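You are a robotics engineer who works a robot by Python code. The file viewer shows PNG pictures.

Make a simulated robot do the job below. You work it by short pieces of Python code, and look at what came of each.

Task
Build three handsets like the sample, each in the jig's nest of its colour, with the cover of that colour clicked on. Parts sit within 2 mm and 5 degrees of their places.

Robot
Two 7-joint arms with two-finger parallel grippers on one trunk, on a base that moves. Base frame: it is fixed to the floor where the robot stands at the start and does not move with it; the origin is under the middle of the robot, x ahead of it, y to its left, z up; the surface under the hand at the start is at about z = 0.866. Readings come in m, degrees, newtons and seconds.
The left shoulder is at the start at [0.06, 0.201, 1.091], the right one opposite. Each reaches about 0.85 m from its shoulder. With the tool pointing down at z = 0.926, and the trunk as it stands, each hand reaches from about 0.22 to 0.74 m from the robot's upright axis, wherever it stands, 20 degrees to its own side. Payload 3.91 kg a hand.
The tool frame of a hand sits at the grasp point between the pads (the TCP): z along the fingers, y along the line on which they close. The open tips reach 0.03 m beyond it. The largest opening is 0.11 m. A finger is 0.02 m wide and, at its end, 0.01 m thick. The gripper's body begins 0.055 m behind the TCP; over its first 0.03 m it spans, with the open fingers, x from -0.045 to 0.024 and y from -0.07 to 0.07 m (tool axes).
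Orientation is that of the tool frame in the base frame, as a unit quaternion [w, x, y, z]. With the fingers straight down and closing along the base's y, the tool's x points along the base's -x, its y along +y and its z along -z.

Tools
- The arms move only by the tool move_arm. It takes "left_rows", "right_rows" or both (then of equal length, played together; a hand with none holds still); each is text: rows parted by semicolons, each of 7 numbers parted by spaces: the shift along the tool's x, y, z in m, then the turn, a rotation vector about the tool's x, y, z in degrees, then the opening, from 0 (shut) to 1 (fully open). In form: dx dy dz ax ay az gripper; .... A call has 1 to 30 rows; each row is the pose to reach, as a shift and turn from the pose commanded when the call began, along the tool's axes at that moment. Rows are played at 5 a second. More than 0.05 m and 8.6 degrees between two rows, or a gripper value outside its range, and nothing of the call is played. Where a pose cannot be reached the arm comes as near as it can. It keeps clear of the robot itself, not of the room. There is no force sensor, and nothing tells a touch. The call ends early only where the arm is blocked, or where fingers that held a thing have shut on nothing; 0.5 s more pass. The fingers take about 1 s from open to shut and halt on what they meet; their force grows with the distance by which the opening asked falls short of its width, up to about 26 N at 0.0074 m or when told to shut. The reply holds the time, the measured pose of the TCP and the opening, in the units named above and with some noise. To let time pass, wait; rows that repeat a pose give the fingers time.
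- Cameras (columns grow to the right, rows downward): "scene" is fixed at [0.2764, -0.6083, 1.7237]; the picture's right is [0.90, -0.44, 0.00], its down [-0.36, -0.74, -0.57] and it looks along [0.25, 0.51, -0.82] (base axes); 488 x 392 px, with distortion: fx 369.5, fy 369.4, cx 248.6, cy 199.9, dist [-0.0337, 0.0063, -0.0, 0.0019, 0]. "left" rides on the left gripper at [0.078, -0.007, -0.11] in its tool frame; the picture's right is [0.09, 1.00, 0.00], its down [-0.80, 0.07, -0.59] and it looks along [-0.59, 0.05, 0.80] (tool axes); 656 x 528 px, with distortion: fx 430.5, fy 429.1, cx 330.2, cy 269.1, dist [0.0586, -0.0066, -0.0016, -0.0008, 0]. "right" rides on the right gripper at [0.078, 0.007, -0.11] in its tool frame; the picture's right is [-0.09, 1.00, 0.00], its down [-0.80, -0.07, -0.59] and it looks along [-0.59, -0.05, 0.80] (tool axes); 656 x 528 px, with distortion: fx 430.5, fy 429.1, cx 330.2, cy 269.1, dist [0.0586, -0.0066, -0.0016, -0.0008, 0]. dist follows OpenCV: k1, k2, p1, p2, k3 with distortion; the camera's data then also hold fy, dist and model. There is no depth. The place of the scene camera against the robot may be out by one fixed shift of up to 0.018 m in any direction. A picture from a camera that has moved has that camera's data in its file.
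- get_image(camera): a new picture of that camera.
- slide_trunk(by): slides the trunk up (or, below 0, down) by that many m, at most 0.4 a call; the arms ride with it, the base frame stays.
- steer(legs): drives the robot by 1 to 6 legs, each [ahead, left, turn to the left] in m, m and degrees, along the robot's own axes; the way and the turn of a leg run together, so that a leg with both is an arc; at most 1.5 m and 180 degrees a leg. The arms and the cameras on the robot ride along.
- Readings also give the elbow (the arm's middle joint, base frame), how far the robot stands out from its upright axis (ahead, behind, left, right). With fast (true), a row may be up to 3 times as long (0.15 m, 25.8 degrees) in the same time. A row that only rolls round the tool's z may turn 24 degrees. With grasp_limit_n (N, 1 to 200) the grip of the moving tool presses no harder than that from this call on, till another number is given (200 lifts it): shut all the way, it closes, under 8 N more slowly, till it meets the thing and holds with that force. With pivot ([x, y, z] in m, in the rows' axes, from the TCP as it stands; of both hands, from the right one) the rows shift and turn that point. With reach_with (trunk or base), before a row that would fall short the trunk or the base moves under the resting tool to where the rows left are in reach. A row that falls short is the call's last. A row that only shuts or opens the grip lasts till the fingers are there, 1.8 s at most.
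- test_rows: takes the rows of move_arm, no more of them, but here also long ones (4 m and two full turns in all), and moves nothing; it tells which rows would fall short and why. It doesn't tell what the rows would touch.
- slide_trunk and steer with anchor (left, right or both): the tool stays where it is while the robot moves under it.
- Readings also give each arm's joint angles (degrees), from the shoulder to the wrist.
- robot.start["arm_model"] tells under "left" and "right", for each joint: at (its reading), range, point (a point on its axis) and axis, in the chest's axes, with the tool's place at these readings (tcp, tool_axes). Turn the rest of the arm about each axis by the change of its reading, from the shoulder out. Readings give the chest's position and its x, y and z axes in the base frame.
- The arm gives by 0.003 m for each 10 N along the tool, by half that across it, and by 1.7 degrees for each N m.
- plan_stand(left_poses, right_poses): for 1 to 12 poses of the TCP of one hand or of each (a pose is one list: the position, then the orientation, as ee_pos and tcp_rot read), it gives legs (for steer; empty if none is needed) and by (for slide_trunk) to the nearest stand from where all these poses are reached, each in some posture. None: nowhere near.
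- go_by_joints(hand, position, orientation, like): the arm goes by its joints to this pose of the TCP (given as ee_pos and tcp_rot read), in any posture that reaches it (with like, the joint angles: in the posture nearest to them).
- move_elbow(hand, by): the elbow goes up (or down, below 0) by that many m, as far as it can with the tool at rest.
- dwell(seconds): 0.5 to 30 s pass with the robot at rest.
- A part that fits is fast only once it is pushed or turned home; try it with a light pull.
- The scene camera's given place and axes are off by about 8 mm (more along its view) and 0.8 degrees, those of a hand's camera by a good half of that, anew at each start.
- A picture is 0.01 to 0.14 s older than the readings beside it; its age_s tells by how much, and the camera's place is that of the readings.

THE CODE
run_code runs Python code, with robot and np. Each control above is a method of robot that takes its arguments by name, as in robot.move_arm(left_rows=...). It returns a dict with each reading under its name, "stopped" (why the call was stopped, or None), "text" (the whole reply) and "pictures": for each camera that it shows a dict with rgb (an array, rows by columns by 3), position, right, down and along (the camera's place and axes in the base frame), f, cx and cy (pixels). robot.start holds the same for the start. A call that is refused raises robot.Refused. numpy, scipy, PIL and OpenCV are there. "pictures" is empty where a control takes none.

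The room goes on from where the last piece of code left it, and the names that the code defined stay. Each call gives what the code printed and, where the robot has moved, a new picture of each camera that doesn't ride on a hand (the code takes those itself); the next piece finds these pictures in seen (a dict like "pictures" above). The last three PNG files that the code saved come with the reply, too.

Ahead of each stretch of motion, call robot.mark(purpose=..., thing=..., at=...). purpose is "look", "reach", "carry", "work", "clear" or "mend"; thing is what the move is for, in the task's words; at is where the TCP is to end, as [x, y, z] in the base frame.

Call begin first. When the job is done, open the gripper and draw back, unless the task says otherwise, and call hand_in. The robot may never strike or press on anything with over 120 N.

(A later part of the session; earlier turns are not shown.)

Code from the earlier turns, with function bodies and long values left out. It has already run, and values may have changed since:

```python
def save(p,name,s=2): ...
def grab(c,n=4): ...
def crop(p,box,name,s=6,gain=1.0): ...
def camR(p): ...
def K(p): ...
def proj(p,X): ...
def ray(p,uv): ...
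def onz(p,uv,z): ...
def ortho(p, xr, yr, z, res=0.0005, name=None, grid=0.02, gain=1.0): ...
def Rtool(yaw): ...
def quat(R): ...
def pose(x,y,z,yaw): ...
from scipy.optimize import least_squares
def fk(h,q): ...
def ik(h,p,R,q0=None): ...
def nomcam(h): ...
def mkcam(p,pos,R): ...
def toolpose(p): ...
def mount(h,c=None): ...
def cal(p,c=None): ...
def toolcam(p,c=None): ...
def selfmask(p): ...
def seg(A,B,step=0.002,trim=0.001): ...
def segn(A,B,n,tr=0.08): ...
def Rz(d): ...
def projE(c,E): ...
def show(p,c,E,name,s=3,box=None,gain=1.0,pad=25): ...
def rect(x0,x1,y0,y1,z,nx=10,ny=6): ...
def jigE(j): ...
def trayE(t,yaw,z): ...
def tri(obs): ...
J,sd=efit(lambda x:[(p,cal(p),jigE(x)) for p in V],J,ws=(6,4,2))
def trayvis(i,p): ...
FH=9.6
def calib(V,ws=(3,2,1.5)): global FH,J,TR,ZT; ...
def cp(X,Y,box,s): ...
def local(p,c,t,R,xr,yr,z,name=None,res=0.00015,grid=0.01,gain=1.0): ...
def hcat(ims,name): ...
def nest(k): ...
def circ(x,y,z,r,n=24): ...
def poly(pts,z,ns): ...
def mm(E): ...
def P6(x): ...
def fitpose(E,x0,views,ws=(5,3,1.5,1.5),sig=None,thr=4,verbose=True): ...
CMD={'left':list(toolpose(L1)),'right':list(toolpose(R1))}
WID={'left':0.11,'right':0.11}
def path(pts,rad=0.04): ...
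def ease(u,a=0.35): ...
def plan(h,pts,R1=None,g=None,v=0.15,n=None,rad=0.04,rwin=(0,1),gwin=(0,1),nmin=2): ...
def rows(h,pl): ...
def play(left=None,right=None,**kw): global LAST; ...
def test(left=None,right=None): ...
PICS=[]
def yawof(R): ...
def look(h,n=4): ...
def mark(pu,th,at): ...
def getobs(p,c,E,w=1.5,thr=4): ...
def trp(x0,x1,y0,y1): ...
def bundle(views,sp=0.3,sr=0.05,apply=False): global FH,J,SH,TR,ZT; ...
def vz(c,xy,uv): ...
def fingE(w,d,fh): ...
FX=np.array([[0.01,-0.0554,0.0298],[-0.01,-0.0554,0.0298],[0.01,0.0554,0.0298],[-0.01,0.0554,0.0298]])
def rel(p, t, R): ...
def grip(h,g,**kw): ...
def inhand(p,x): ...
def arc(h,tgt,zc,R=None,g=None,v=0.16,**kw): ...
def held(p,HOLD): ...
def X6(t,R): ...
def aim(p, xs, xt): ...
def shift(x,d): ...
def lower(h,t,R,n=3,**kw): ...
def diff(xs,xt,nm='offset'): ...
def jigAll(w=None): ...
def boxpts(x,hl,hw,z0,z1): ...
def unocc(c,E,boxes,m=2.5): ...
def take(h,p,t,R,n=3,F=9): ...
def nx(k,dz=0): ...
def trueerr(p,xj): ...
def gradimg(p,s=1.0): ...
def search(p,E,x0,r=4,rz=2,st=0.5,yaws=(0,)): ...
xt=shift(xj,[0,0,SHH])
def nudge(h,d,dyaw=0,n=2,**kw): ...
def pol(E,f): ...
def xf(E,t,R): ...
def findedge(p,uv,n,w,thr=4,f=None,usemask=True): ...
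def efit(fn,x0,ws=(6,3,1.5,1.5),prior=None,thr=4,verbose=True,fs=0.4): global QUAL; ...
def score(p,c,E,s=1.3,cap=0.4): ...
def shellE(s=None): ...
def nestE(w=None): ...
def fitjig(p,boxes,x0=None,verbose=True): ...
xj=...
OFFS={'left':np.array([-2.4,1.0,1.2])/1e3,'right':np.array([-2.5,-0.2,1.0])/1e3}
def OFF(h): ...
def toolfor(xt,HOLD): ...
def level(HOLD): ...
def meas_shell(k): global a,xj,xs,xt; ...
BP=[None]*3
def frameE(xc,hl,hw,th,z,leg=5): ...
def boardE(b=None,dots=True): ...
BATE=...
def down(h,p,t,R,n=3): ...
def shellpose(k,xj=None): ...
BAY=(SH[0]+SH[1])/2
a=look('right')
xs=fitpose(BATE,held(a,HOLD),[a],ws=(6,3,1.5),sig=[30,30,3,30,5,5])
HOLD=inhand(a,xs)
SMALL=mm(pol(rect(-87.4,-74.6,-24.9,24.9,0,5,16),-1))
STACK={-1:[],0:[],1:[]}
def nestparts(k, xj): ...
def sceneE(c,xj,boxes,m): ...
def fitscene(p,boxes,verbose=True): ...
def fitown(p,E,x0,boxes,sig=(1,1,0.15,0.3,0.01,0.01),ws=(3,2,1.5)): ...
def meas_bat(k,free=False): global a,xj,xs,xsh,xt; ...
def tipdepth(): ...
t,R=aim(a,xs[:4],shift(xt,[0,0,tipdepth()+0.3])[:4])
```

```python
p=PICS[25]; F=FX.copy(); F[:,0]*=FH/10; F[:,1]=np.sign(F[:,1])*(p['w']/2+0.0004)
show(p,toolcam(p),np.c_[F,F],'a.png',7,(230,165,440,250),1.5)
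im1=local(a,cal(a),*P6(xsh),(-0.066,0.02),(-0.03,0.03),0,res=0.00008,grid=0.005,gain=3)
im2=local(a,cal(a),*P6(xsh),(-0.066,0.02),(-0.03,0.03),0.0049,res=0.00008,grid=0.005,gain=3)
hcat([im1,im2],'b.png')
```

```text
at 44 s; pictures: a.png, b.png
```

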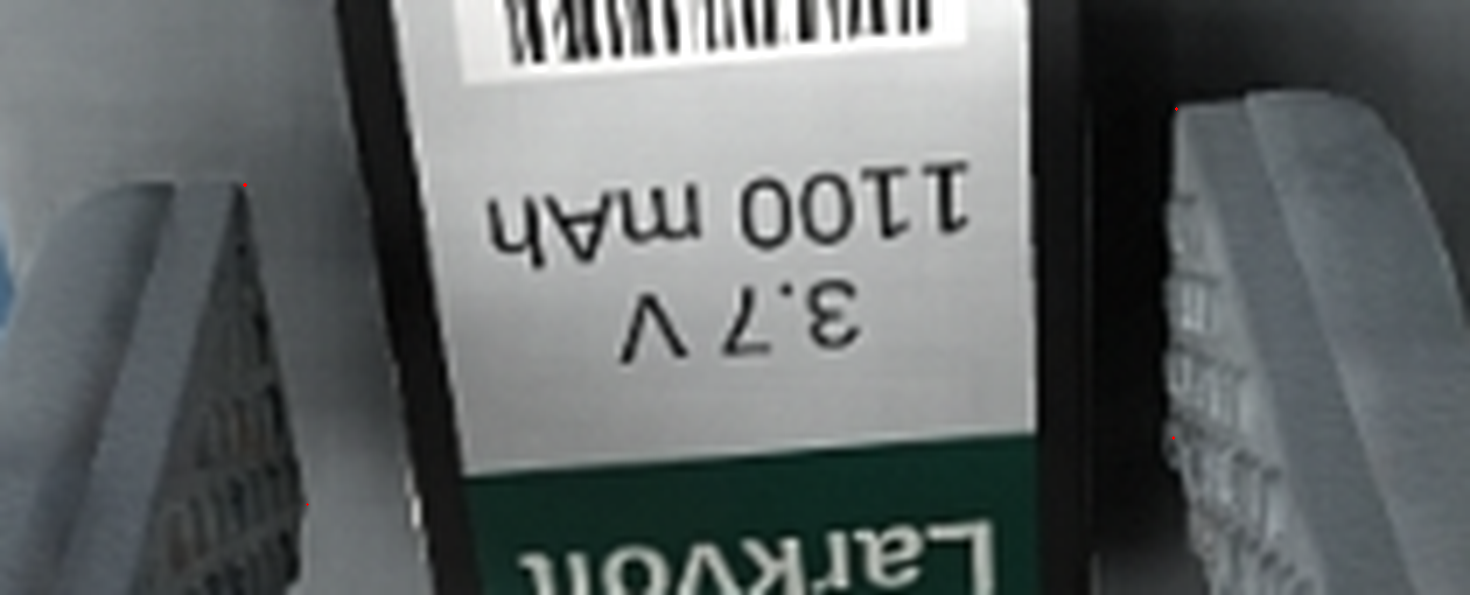

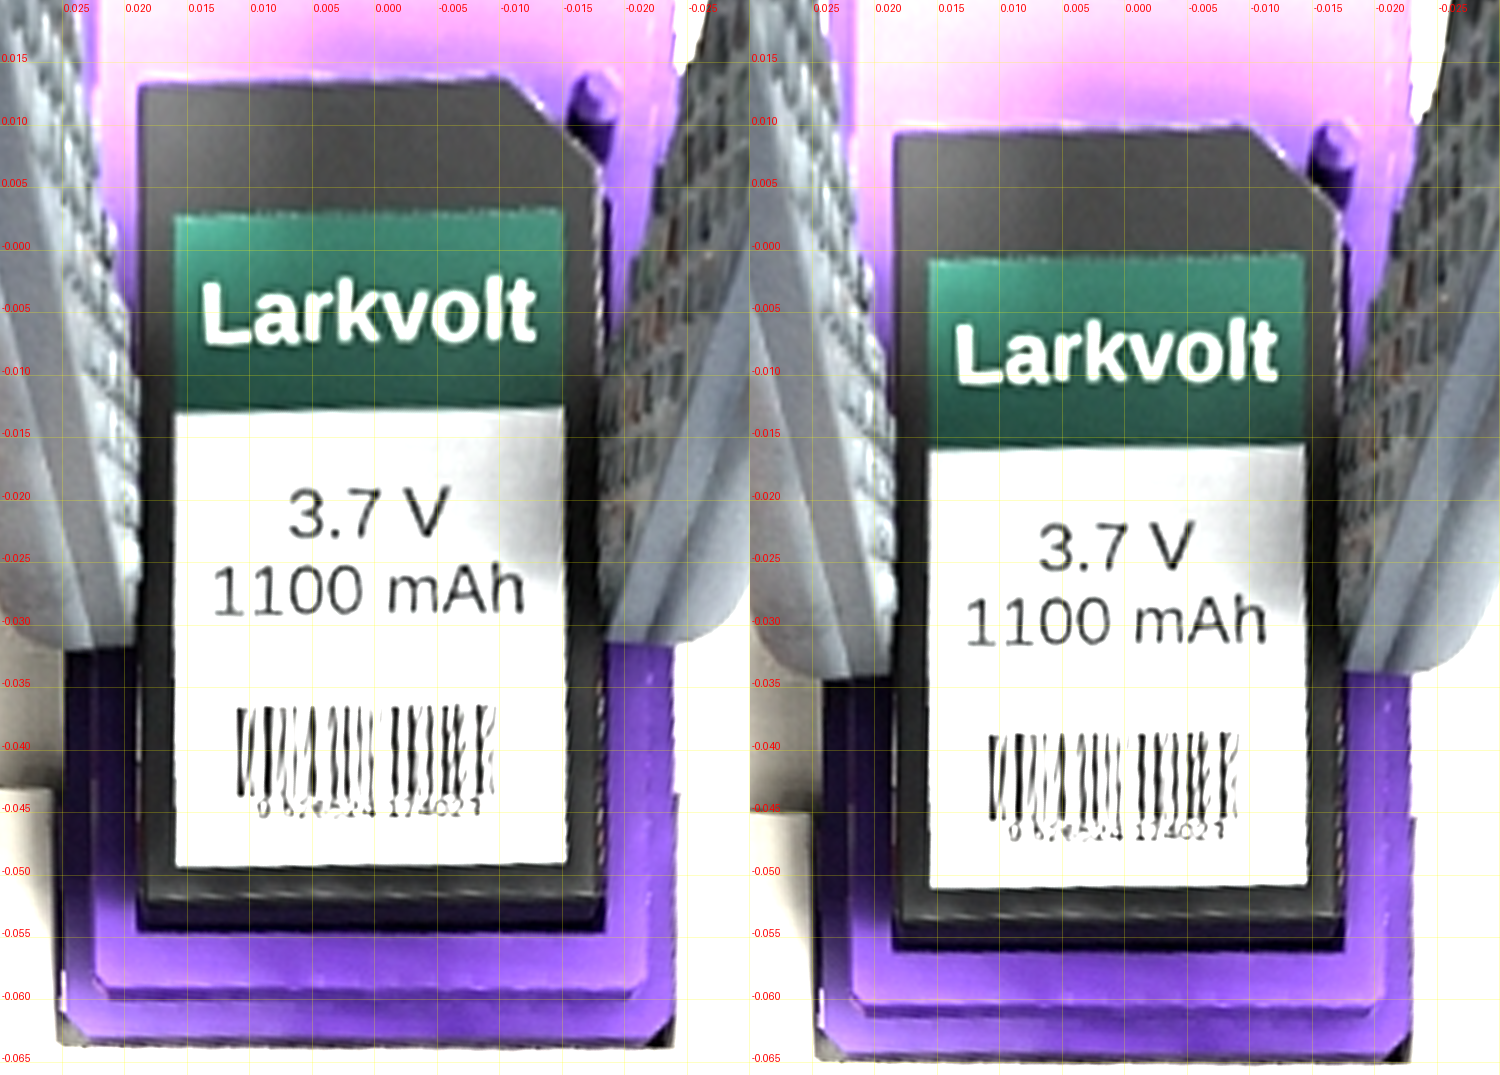

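```python
nudge('right',[0,-0.7,0.4],-0.2)
meas_bat(-1); crop(a,(200,50,460,340),'a.png',3,1.8)
```

```text
right t 44.2 cmd [ 482.4 -211.7  909.9] read [0.4799, -0.2107, 0.9138] w 0.0356 j [-22.2, 31.4, -18.3, 122.6, -20.7, 31.1, 31.2]
pic 31 right tool [ 479.84 -209.76  912.69] yaw -6.81 err [-2.52  1.91  2.74] [0.04 0.   0.21]
n [102] inl 101 med [0.1] [ 480.58 -209.94  885.77   -6.83   -0.18   -0.34] sd [0.23 0.07 0.44 0.23 0.86 0.43]
in hand (fwd,left,up from tip)  [ 0.76 -0.11  3.09] rot [-0.21 -0.35 -0.02]
n [233] inl 197 med [0.24] [ 512.05 -132.35  873.34   -7.16    0.38    0.18] sd [0.08 0.07 0.12 0.06 0.14 0.13]
true-cmd [-1.88  1.19  3.04]
n [27] inl 27 med [0.09] [ 502.03 -212.53  880.93   -7.06    0.38    0.18] sd [0.12 0.24 0.14 0.28 0.01 0.01]
own vs stored [-0.01 -0.23  0.02] rot [ 0.   -0.   -0.03]
offset [ 0.18 -0.04  4.78] rot [-0.56 -0.53  0.24]
at 44 s; pictures: scene, a.png
```

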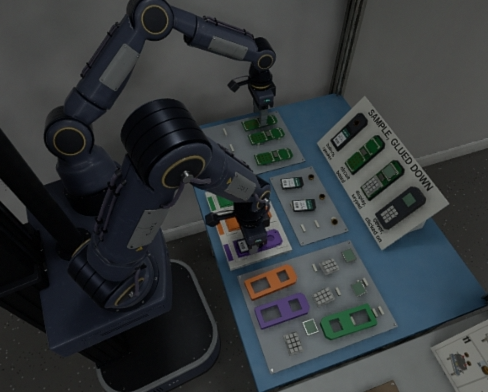

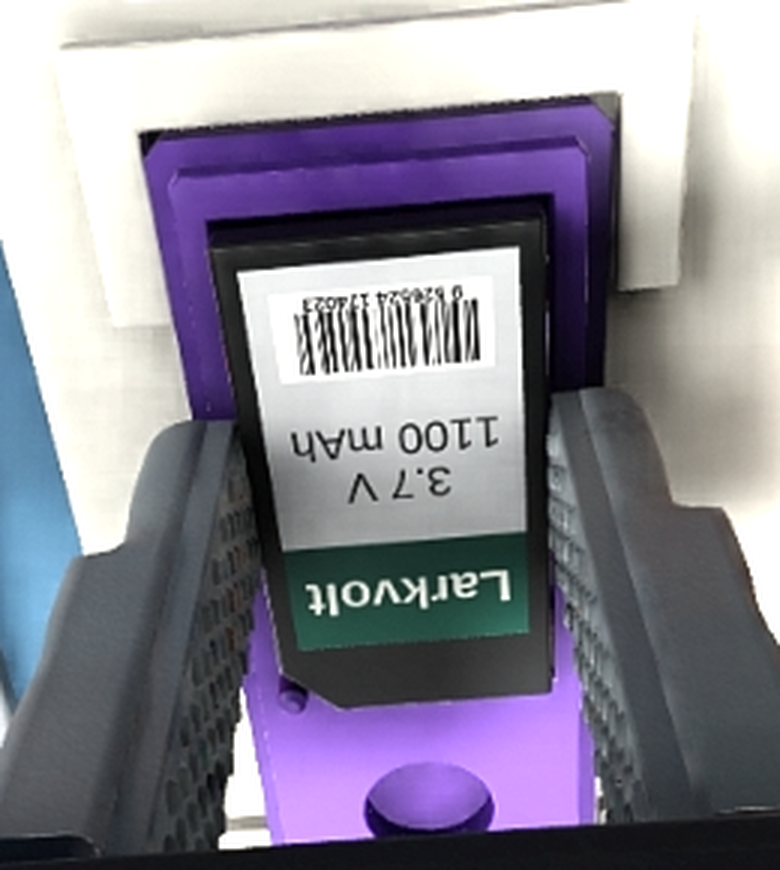

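```python
nudge('right',[-0.1,0,-1.4])
meas_bat(-1)
```

```text
right t 44.7 cmd [ 482.3 -211.7  908.5] read [0.4799, -0.2107, 0.9137] w 0.0356 j [-22.3, 31.4, -18.4, 122.7, -20.8, 31.0, 31.3]
pic 32 right tool [ 479.82 -209.76  912.66] yaw -6.84 err [-2.44  1.89  4.12] [-0.   -0.04  0.18]
n [102] inl 101 med [0.09] [ 480.57 -209.96  885.77   -6.86   -0.18   -0.37] sd [0.23 0.07 0.44 0.22 0.85 0.42]
in hand (fwd,left,up from tip)  [ 0.75 -0.1   3.11] rot [-0.18 -0.33 -0.02]
n [232] inl 196 med [0.24] [ 512.04 -132.38  873.41   -7.15    0.4     0.2 ] sd [0.08 0.07 0.12 0.06 0.13 0.13]
true-cmd [-1.81  1.22  4.36]
n [24] inl 24 med [0.13] [ 502.02 -212.56  880.97   -7.06    0.4     0.2 ] sd [0.14 0.24 0.14 0.29 0.01 0.01]
own vs stored [-0.02 -0.23  0.02] rot [ 0.   -0.   -0.03]
offset [ 0.18 -0.02  4.72] rot [-0.57 -0.57  0.21]
at 45 s; pictures: scene
```

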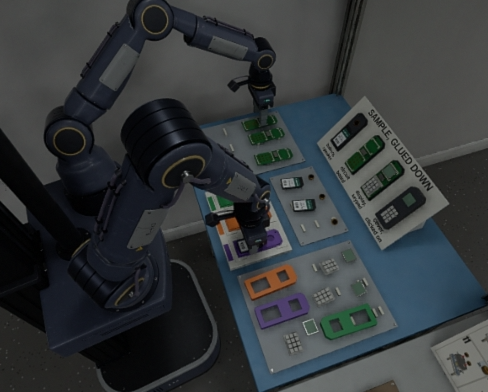

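```python
mark('clear','battery',CMD['right'][0]+[0,0,0.03])
p0,R0_=CMD['right']; p1=p0+[0,0,0.002]
play(right=[(p1,R0_,0),(p1,R0_,0.042)])
meas_bat(-1,True); crop(a,(200,50,460,340),'a.png',3,1.8)
```

```text
right t 45.6 cmd [ 482.3 -211.7  910.5] read [0.4795, -0.2112, 0.9135] w 0.0426 j [-22.3, 31.3, -18.4, 122.7, -20.8, 31.1, 31.3]
pic 33 right tool [ 480.56 -210.93  912.53] yaw -6.85 err [-1.69  0.72  1.99] [-0.03 -0.01  0.17]
n [102] inl 102 med [0.12] [ 481.46 -210.51  880.62   -7.75    0.01   -0.4 ] sd [0.23 0.07 0.47 0.23 0.9  0.45]
in hand (fwd,left,up from tip)  [ 0.83  0.53 -1.91] rot [ 0.03 -0.38 -0.9 ]
n [237] inl 212 med [0.22] [ 513.47 -132.97  872.83   -7.16    0.3     0.08] sd [0.08 0.06 0.11 0.06 0.12 0.13]
true-cmd [-2.41  0.56  2.73]
n [30] inl 28 med [0.11] [ 503.44 -212.92  880.51   -7.24    0.3     0.08] sd [0.24 0.1  0.15 0.2  0.01 0.01]
own vs stored [-0.02 -0.01  0.01] rot [ 0.  -0.  -0.2]
offset [-0.31 -0.39  0.08] rot [-0.29 -0.48 -0.5 ]
at 46 s; pictures: scene, a.png
```

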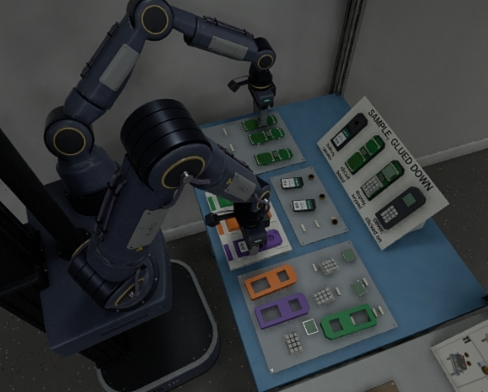

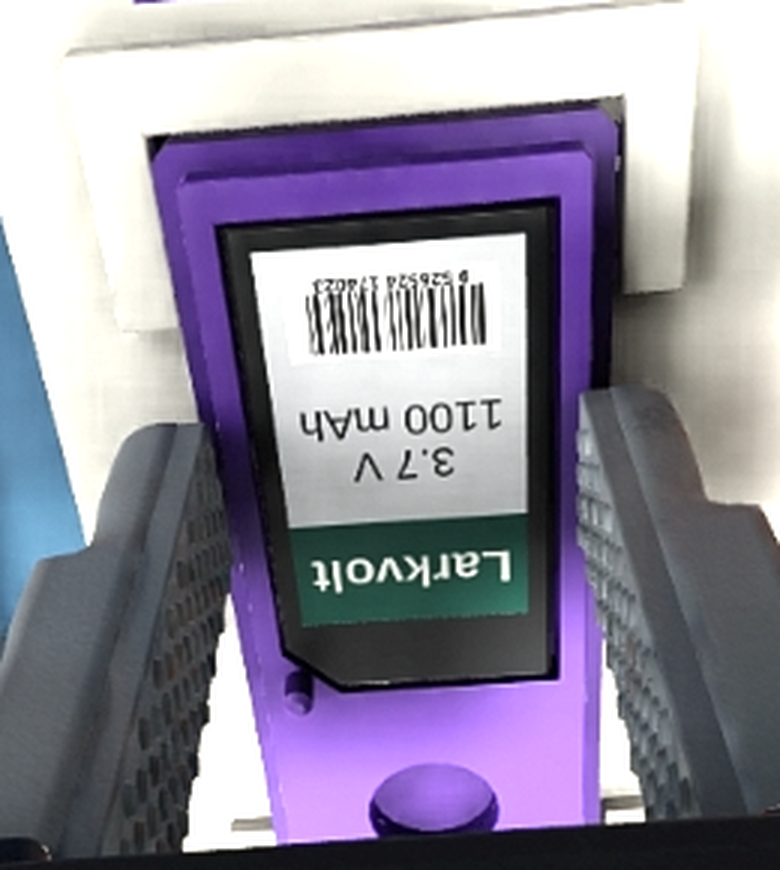

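```python
TIP={'right':0.03165,'left':0.0312}
OFFS['right']=np.array([-2.1,0.7,1.8])/1e3
def tipdepth(h='right'): return (TIP[h]-HOLD[0][2])*1e3
def pick_bat(i):
    global a,xs,HOLD
    x=np.array(BP[i][:4]); x[2]=878; tgt=x[:3]/1e3+[0,0,TIP['right']+0.008]
    mark('reach','battery',tgt-[0,0,0.011])
    play(right=arc('right',tgt,0.95,Rtool(x[3]),0.046,v=0.12))
    a=look('right'); x=fitpose(BATE,search(a,BATE,x),[a],ws=(4,3,2,1.5),sig=[30,30,3,30]); inhand(a,x); assert QUAL>80
    down('right',a,x[:3]/1e3+[0,0,TIP['right']-0.0031],Rtool(x[3]))
    a=look('right'); xs=fitpose(BATE,np.r_[x,0,0],[a],ws=(8,5,3,1.5),sig=[30,30,3,30,5,5]); HOLD=inhand(a,xs); print('depth',tipdepth())
    assert 2.0<tipdepth()<4.5
    grip('right',0,grasp_limit_n=9)
    a=look('right'); xs=fitpose(BATE,xs,[a],ws=(8,5,3,1.5),sig=[30,30,3,30,5,5]); HOLD=inhand(a,xs); print('depth',tipdepth())
    assert abs(WID['right']-0.0355)<0.001
def carry_bat(k):
    global HOLD
    t,R=toolfor(shift(shellpose(k),[BAY,0,5+4]),level(HOLD)); mark('carry','battery',t-[0,0,0.006])
    play(right=arc('right',t,0.945,R,v=0.10)); meas_bat(k); HOLD=inhand(a,xs)
pick_bat(1); crop(PICS[-3],(0,0,656,360),'b.png',2,1.3)
carry_bat(0); show(a,cal(a),a['E'],'a.png',2,(0,0,656,360),1.3)
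```

```text
right t 48.3 cmd [ 672.6 -165.8  915.8] read [0.6704, -0.1644, 0.9186] w 0.0457 j [-18.5, 53.5, -15.3, 77.7, -9.6, 53.2, 36.0]
pic 34 right tool [ 670.89 -164.73  916.67] yaw -21.18 err [-1.7   1.11  0.82] [-0.15 -0.06  0.02]
n [102] inl 102 med [0.1] [ 669.9  -164.5   877.65  -21.49] sd [0.15 0.09 0.32 0.22]
in hand (fwd,left,up from tip)  [-1.08 -0.07 -9.02] rot [ 0.11  0.11 -0.31]
right t 49.4 cmd [ 671.6 -165.6  905.4] read [0.6697, -0.1662, 0.9073] w 0.0457 j [-18.2, 54.4, -15.4, 78.1, -9.5, 51.9, 36.4]
pic 35 right tool [ 669.41 -166.7   907.24] yaw -21.71 err [-2.19 -1.08  1.86] [-0.31 -0.1  -0.2 ]
n [102] inl 102 med [0.11] [ 669.47 -165.9   877.83  -21.52   -0.19   -0.16] sd [0.21 0.11 0.45 0.22 0.83 0.43]
in hand (fwd,left,up from tip)  [-0.29  0.83  0.59] rot [-0.06 -0.07  0.19]
depth 2.240391678256754
right t 52.8 cmd [ 671.6 -165.6  905.4] read [0.6699, -0.1659, 0.9072] w 0.0001 j [-18.1, 54.4, -15.3, 78.0, -9.4, 51.9, 36.3]
pic 36 right tool [ 670.23 -164.6   907.36] yaw -21.71 err [-1.37  1.01  1.98] [ 0.   -0.11 -0.2 ]
n [17] inl 10 med [0.31] [ 668.98 -164.16  877.61  -16.42   -0.9    -0.58] sd [0.78 0.46 1.9  1.28 3.99 4.66]
in hand (fwd,left,up from tip)  [-1.32 -0.13  0.25] rot [-1.04 -0.62  5.29]
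depth 1.9010128795380887
Traceback (most recent call last):
  File "code54", line 21, in <module>
    pick_bat(1); crop(PICS[-3],(0,0,656,360),'b.png',2,1.3)
    ~~~~~~~~^^^
  File "code54", line 16, in pick_bat
    assert abs(WID['right']-0.0355)<0.001
           ^^^^^^^^^^^^^^^^^^^^^^^^^^^^^^
AssertionError
at 53 s; pictures: scene
```

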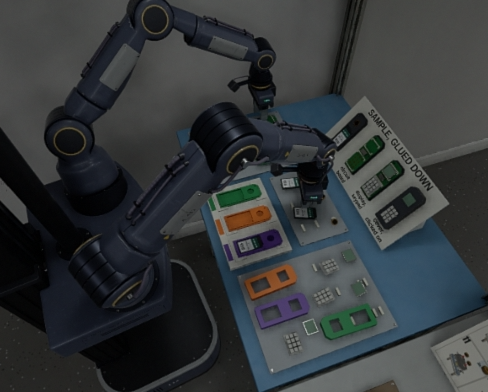

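```python
a=look('right'); crop(a,(150,50,510,340),'a.png',3,1.4); crop(PICS[35],(150,50,510,340),'b.png',3,1.4)
```

```text
pic 37 right tool [ 670.23 -164.6   907.36] yaw -21.71 err [-1.37  1.01  1.98] [ 0.   -0.11 -0.2 ]
at 53 s; pictures: a.png, b.png
```

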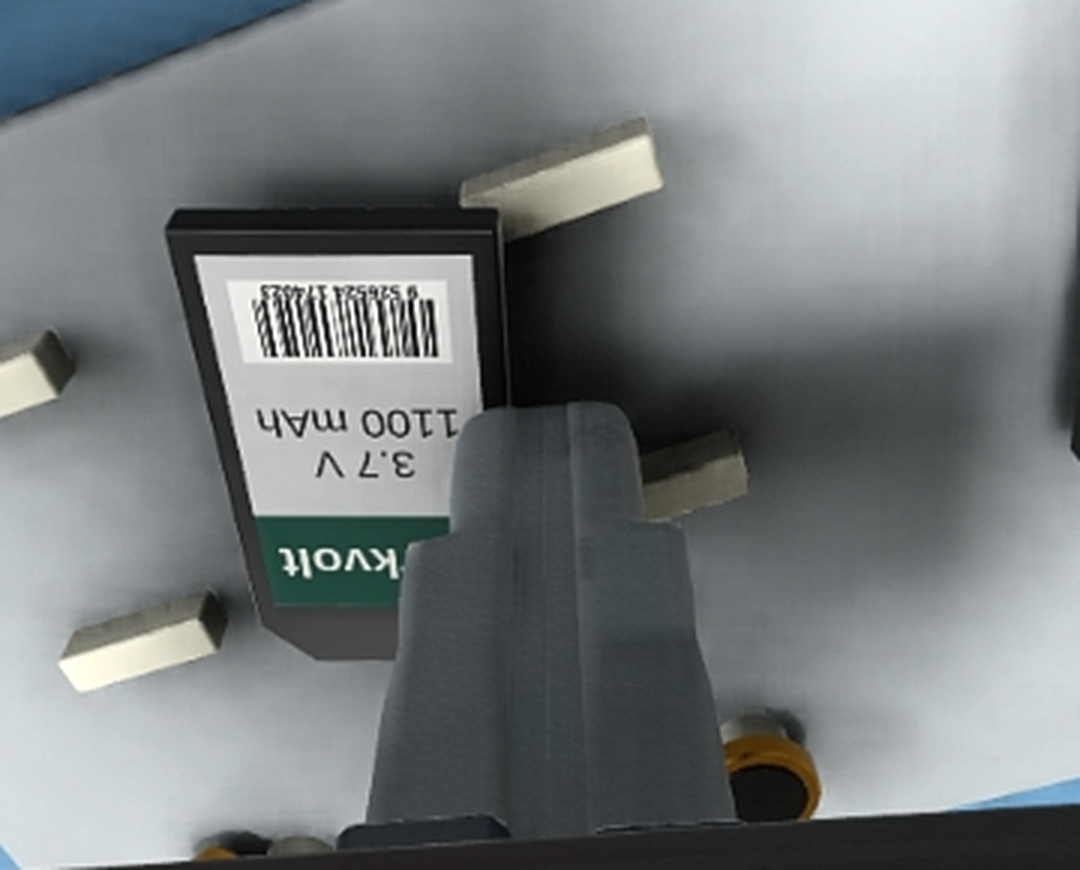

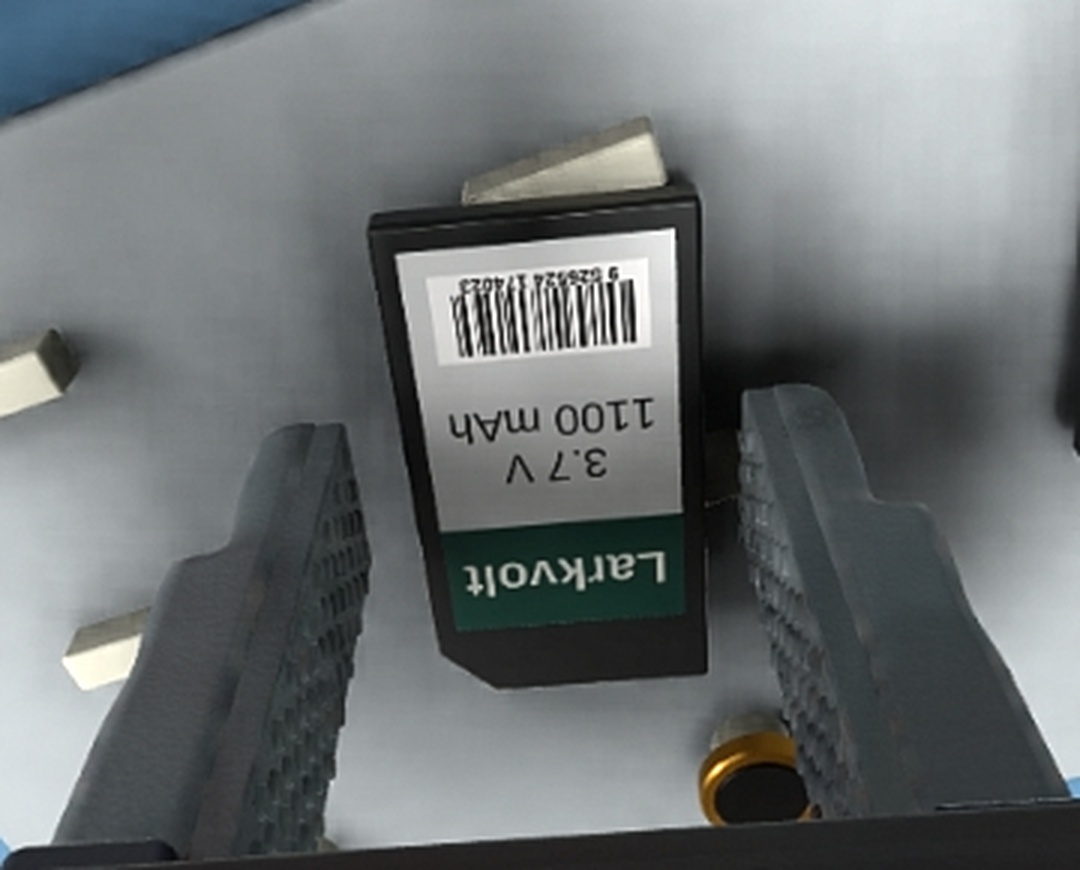

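```python
def pnp(p,X,uv,x0,sig=None):
    c=cal(p); X=np.array(X,float)/1e3; uv=np.array(uv,float); x0=np.array(x0,float)
    def f(x):
        t,R=P6(x); return np.r_[(proj(c,X@R.T+t)-uv).ravel(),(x-x0)/(np.array(sig) if sig else 100)]
    s=least_squares(f,x0); print('pnp',s.x.round(2),np.abs(s.fun[:-len(x0)]).max().round(2)); return s.x
b=(150,50)
x=pnp(a,[(-28.75,-15,0),(-28.75,15,0),(6.15,-15,0),(21.2,-15,0),(31.45,-10.6,0)],[cp(*u,b,3) for u in[(195,255),(471,255),(254,516),(275,606),(318,660)]],[662,-185,875,-17,10,5])
xb=fitpose(BATE,x,[a],ws=(3,2,1.5),sig=[30,30,30,30,30,30])
t,R=P6(xb)
for cx,cy in((-31.5,-17.7),(-31.5,17.7),(31.5,17.7),(31.5,-10.6),(24.5,-17.7),(0,-17.7),(0,17.7)): print((cx,cy),((t+R@np.array([cx,cy,-5])/1e3)*1e3).round(1))
im=local(a,cal(a),t*[1,1,0],Rz(xb[3]),(-0.05,0.08),(-0.06,0.06),0.873,'a.png',res=0.00013,grid=0.01,gain=1.5)
show(a,cal(a),xf(BATE,t,R),'b.png')
```

```text
pnp [ 661.22 -185.43  873.94  -25.14    2.97    6.54] 0.24
n [53] inl 53 med [0.05] [ 661.15 -185.35  874.25  -25.11    2.99    6.59] sd [0.32 0.37 1.1  0.29 1.55 0.62]
(-31.5, -17.7) [ 624.8 -187.7  872. ]
(-31.5, 17.7) [ 639.9 -155.7  873.8]
(31.5, 17.7) [ 696.7 -182.1  866.6]
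(31.5, -10.6) [ 684.6 -207.6  865.1]
(24.5, -17.7) [ 675.3 -211.1  865.6]
(0, -17.7) [ 653.2 -200.9  868.4]
(0, 17.7) [ 668.3 -168.9  870.2]
at 53 s; pictures: a.png, b.png
```

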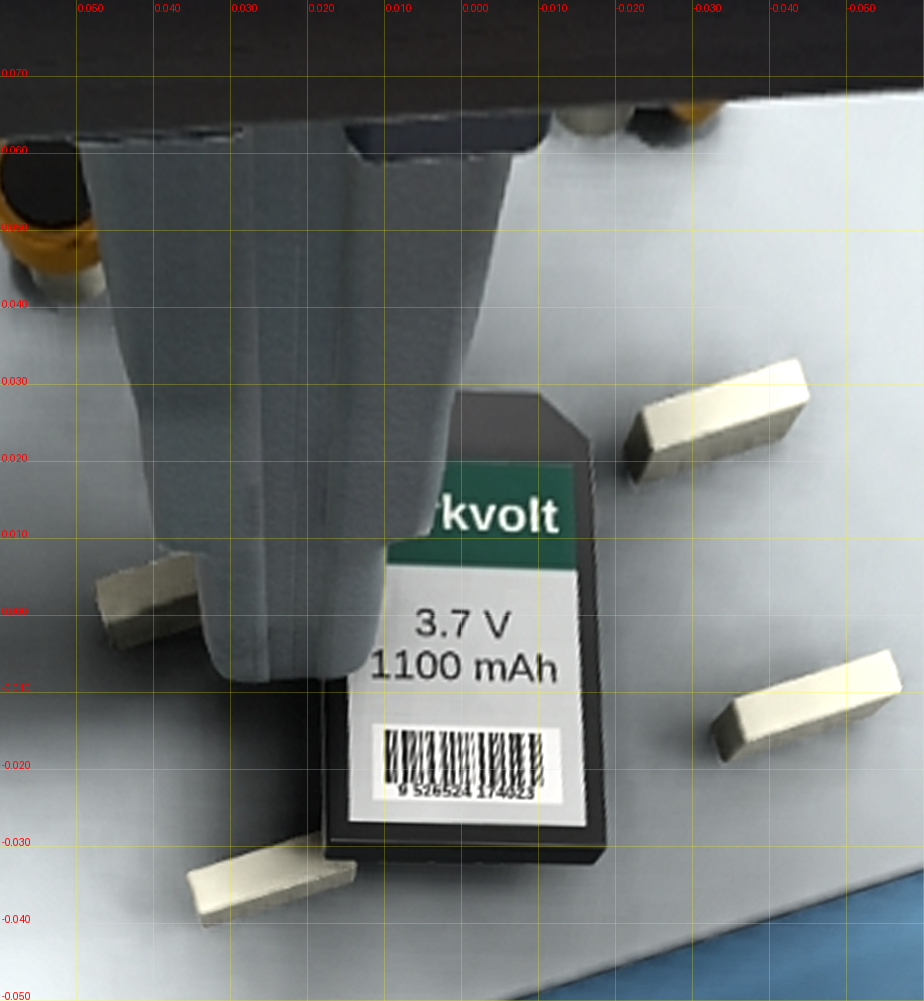

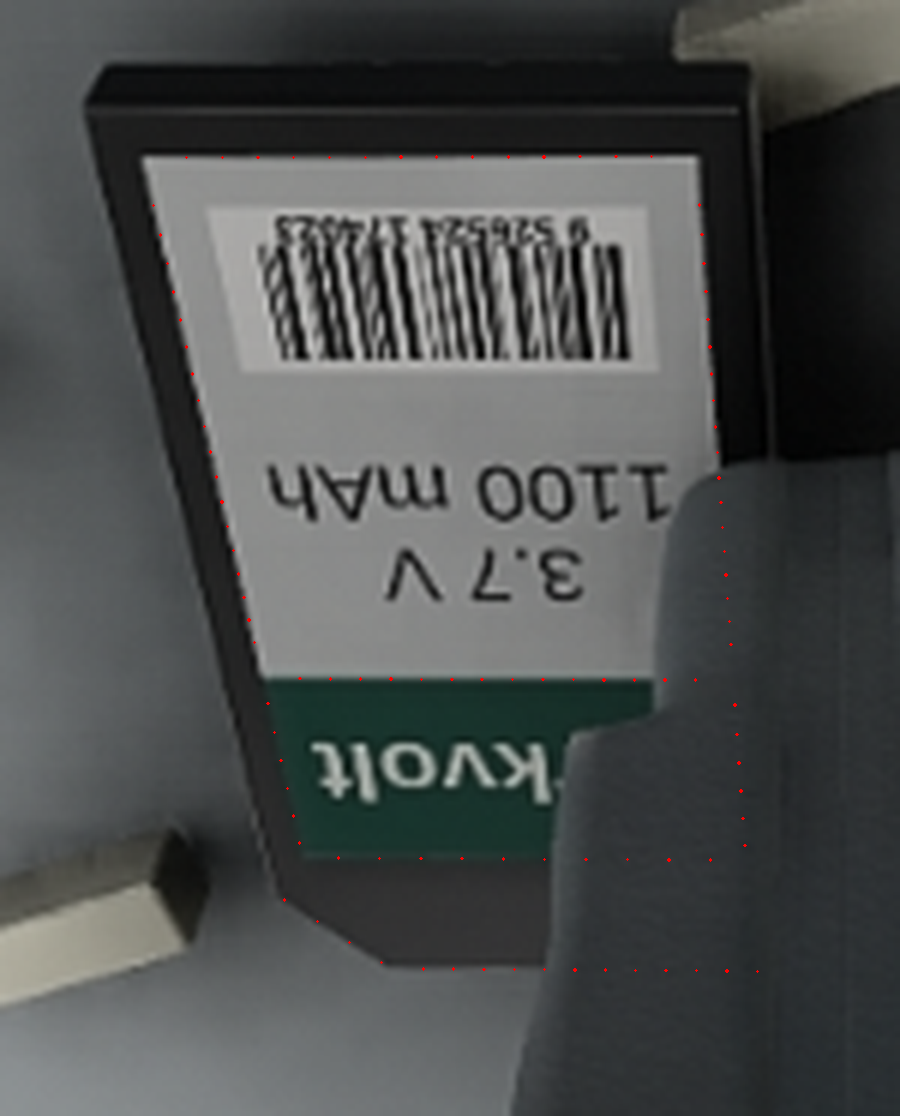

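```python
DD=np.diag([-1.,1,-1])
def gpose(x,d,h='right',flip=0):
    # tool pose with nominal finger tip (30 mm) at d (mm, part frame)
    t,R=P6(x); return t+R@(np.array(d,float)/1e3+[0,0,0.030]),R@Rz(flip)@DD
t,R=gpose(xb,[-9,0.5,7]); mark('mend','battery',t-[0,0,0.01])
play(right=arc('right',t,0.918,R,0.044,n=6,gwin=(0.1,0.7),rwin=(0.1,1)))
a=look('right'); xb=fitpose(BATE,search(a,BATE,xb),[a],ws=(5,3,2,1.5),sig=[30]*6); inhand(a,xb)
show(a,cal(a),xf(BATE,*P6(xb)),'a.png',3,(150,50,510,340),1.3)
local(a,cal(a),P6(xb)[0]*[1,1,0],Rz(xb[3]),(-0.05,0.05),(-0.06,0.06),0.873,'b.png',res=0.00013,grid=0.01,gain=1.5)
```

```text
right t 54.5 cmd [ 658.4 -185.4  910.2] read [0.6556, -0.1843, 0.9116] w 0.0441 j [-12.6, 52.1, -12.7, 78.5, -4.9, 55.8, 33.0]
pic 38 right tool [ 656.03 -183.56  911.43] yaw -24.82 err [-2.36  1.82  1.22] [ 0.11 -0.11  0.1 ]
n [102] inl 102 med [0.1] [ 660.26 -185.96  874.06  -25.22    5.54    5.31] sd [0.22 0.11 0.58 0.23 0.87 0.48]
in hand (fwd,left,up from tip)  [ 9.07 -2.41 -6.49] rot [ 2.42 -1.24 -0.05]
at 54 s; pictures: scene, a.png, b.png
```

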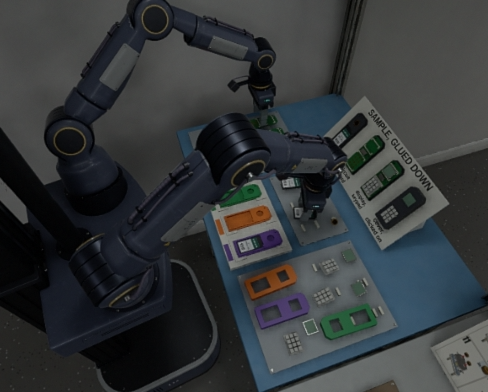

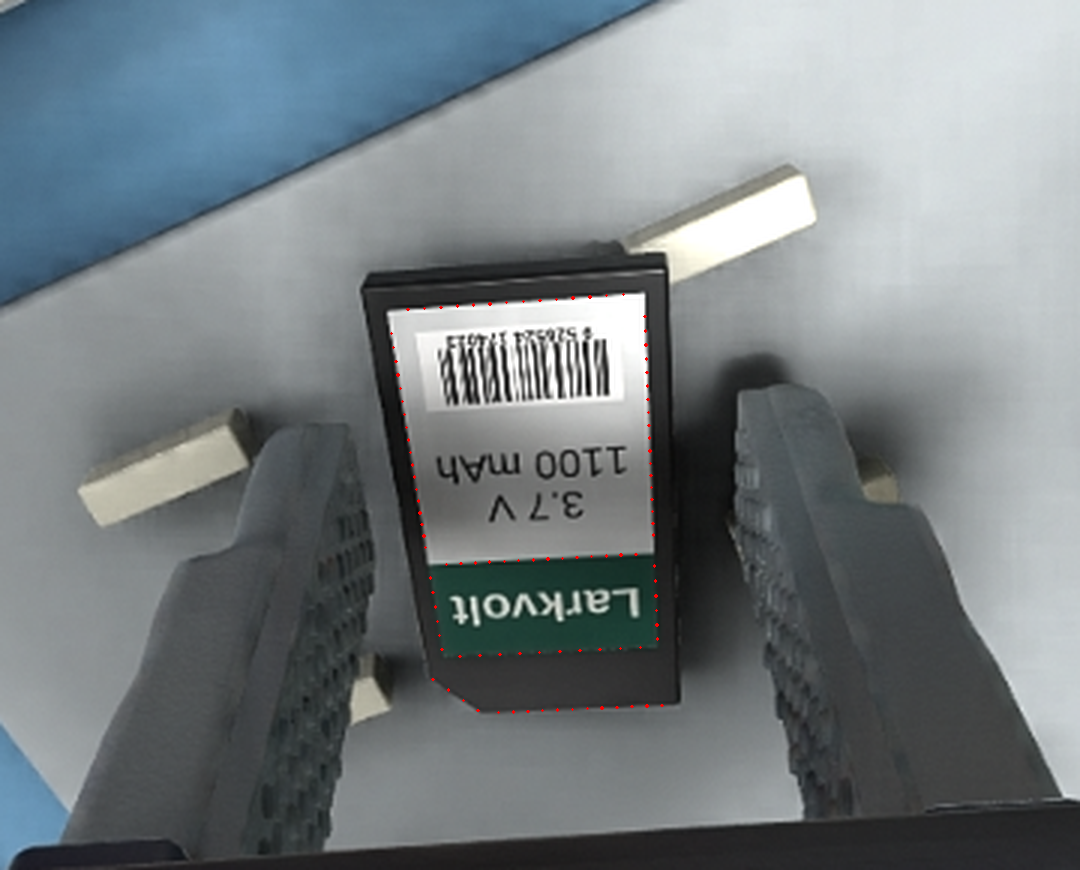

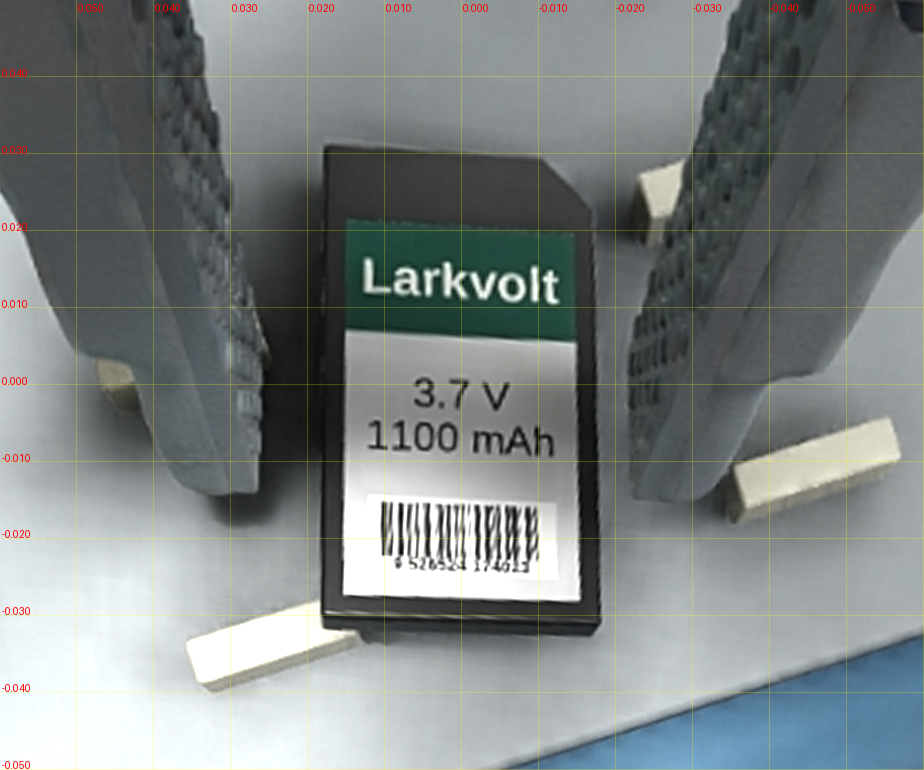

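```python
xg=xb.copy(); xg[4:]=[5.6,5.6]
down('right',a,*gpose(xg,[-9,0.7,-2.6]))
a=look('right'); xs=fitpose(BATE,xb,[a],ws=(8,5,3,1.5),sig=[30]*6); HOLD=inhand(a,xs)
```

```text
right t 55.6 cmd [ 656.1 -186.9  900.9] read [0.6536, -0.1876, 0.9037] w 0.0441 j [-11.0, 51.4, -11.8, 81.0, -4.1, 51.7, 31.6]
pic 39 right tool [ 654.93 -185.81  903.09] yaw -24.98 err [-1.14  1.11  2.16] [-0.03 -0.07  0.08]
n [102] inl 101 med [0.11] [ 661.24 -185.9   873.86  -25.28    5.5     5.29] sd [0.22 0.09 0.51 0.23 0.86 0.43]
in hand (fwd,left,up from tip)  [ 8.57 -0.15  1.35] rot [ 0.04 -0.3  -0.02]
at 56 s; pictures: scene
```

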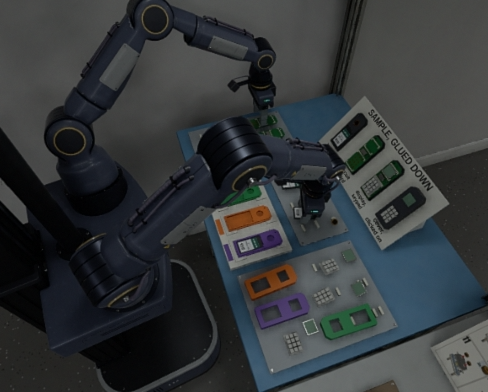

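```python
def push(h,dz,n=1):
    p0,R0_=CMD[h]; return play(**{h:plan(h,[p0+R0_[:,2]*dz/1e3],n=n)})
push('right',1.2)
a=look('right'); xs=fitpose(BATE,xs,[a],ws=(8,5,3,1.5),sig=[30]*6); HOLD=inhand(a,xs)
if 30-HOLD[0][2]*1e3>1.9 and abs(HOLD[0][1])<0.0012:
    grip('right',0,grasp_limit_n=9)
    a=look('right'); xs=fitpose(BATE,xs,[a],ws=(8,5,3,1.5),sig=[30]*6); HOLD=inhand(a,xs)
crop(a,(150,50,510,340),'a.png',3,1.4)
```

```text
right t 55.9 cmd [ 656.  -186.8  899.7] read [0.6541, -0.1873, 0.9023] w 0.0441 j [-11.0, 51.5, -11.8, 81.0, -4.1, 51.6, 31.7]
pic 40 right tool [ 655.33 -186.18  901.75] yaw -25.05 err [-0.69  0.58  2.01] [0.08 0.11 0.01]
n [102] inl 102 med [0.11] [ 661.74 -186.35  873.54  -25.35    5.46    5.45] sd [0.22 0.09 0.5  0.23 0.84 0.42]
in hand (fwd,left,up from tip)  [ 8.69 -0.07  2.41] rot [-0.01 -0.35 -0.  ]
right t 57.6 cmd [ 656.  -186.8  899.7] read [0.6543, -0.1869, 0.9022] w 0.0354 j [-11.3, 51.5, -12.0, 81.1, -4.2, 51.4, 31.8]
pic 41 right tool [ 653.55 -185.26  902.46] yaw -24.93 err [-2.47  1.5   2.72] [-0.08 -0.12  0.13]
n [102] inl 102 med [0.08] [ 660.3  -185.73  874.87  -25.27    5.63    5.07] sd [0.22 0.09 0.49 0.22 0.82 0.41]
in hand (fwd,left,up from tip)  [ 8.94 -0.14  3.03] rot [ 0.2  -0.46 -0.04]
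at 58 s; pictures: scene, a.png
```

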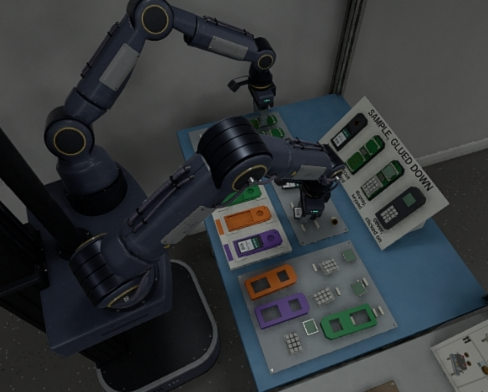

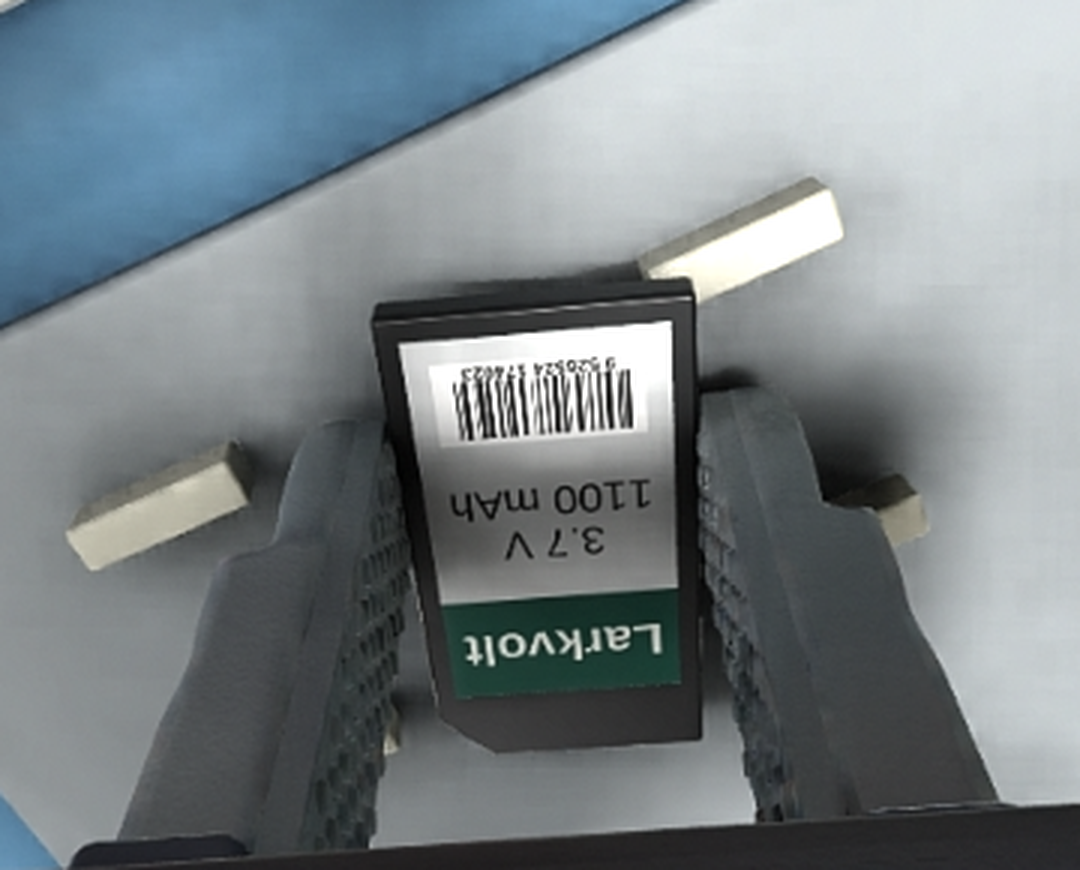

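```python
STACK[-1].append('battery')
carry_bat(0); show(a,cal(a),a['E'],'a.png',2,(0,0,656,360),1.3)
```

```text
right t 60.4 cmd [ 484.  -129.8  915.4] read [0.4812, -0.1297, 0.917] w 0.0354 j [-32.8, 37.0, -15.2, 118.5, -17.5, 33.8, 42.4]
pic 42 right tool [ 481.09 -128.49  917.87] yaw -7.06 err [-2.95  1.35  2.43] [-0.02  0.25  0.07]
n [102] inl 102 med [0.08] [ 489.85 -129.74  890.84   -7.12    0.02   -0.24] sd [0.27 0.08 0.46 0.23 0.79 0.4 ]
in hand (fwd,left,up from tip)  [ 8.96 -0.14  3.  ] rot [ 0.06 -0.49 -0.06]
n [372] inl 339 med [0.24] [ 512.38 -132.62  873.49   -7.24    0.14    0.04] sd [0.04 0.05 0.09 0.03 0.07 0.13]
true-cmd [-2.41  0.69  2.09]
n [31] inl 31 med [0.1] [ 511.81 -132.21  881.57   -7.15    0.14    0.04] sd [0.11 0.29 0.14 0.26 0.01 0.01]
own vs stored [-0.08  0.12 -0.02] rot [ 0.    0.   -0.01]
offset [-0.3  -0.26  9.25] rot [-0.13 -0.28  0.04]
in hand (fwd,left,up from tip)  [ 8.96 -0.14  3.  ] rot [ 0.06 -0.49 -0.06]
at 60 s; pictures: scene, a.png
```

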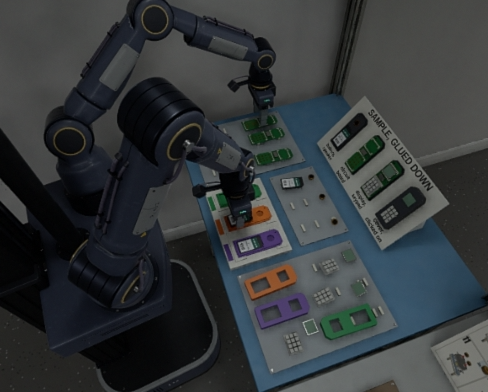

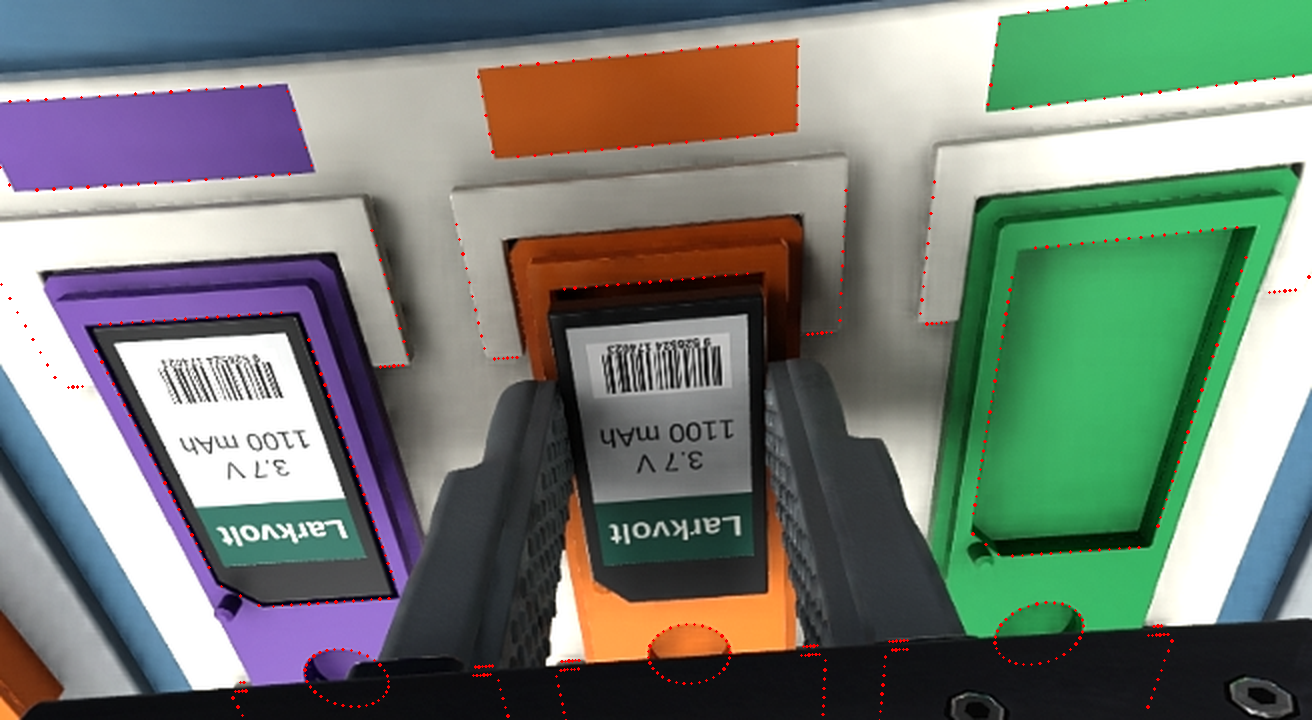

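```python
def jcam(p):
    c=cal(p); t,R=P6(p['xj']); return mkcam(p,R.T@(c['position']-t),R.T@camR(c))
def sc(E,s): E=E.copy(); E[:,:3]*=s; return E
vs=[PICS[33],PICS[42]]; cs=[jcam(p) for p in vs]
x,sd=efit(lambda x:[(p,c,xf(sc(BATE,x[4]/100),*P6(x[:4]))) for p,c in zip(vs,cs)],[BAY-0.3,-80.9,8.1,-0.5,100],(5,3,1.5)); print(x.round(2),sd.round(2))
t,R=aim(a,xs[:4],shift(xt,[0,0,3.9])[:4])
lower('right',t,R,3)
meas_bat(0); crop(a,(200,50,460,340),'a.png',3,1.8)
```

```text
n [102, 96] inl 197 med [0.13, 0.08] [-21.93 -80.9    7.95  -0.53 100.43] [0.1  0.06 0.15 0.17 0.2 ]
right t 61.3 cmd [ 484.4 -129.6  910.1] read [0.4823, -0.1295, 0.9119] w 0.0354 j [-32.6, 37.9, -15.2, 118.5, -17.6, 33.0, 42.5]
pic 43 right tool [ 482.07 -129.35  912.9 ] yaw -7.05 err [-2.3   0.25  2.81] [-0.06  0.31  0.12]
n [102] inl 101 med [0.08] [ 490.81 -130.61  885.85   -7.11   -0.04   -0.19] sd [0.27 0.08 0.46 0.23 0.82 0.41]
in hand (fwd,left,up from tip)  [ 8.96 -0.14  3.  ] rot [ 0.06 -0.49 -0.06]
n [336] inl 310 med [0.23] [ 513.03 -133.87  873.22   -7.25    0.11    0.07] sd [0.04 0.05 0.08 0.03 0.07 0.13]
true-cmd [-2.43  0.81  2.72]
n [7] inl 7 med [0.05] [ 512.42 -133.47  881.32   -7.14    0.11    0.07] sd [0.28 0.54 0.15 0.3  0.01 0.01]
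own vs stored [-0.13  0.11 -0.  ] rot [-0.    0.    0.01]
offset [-0.    0.15  4.51] rot [-0.15 -0.26  0.04]
at 61 s; pictures: scene, a.png
```

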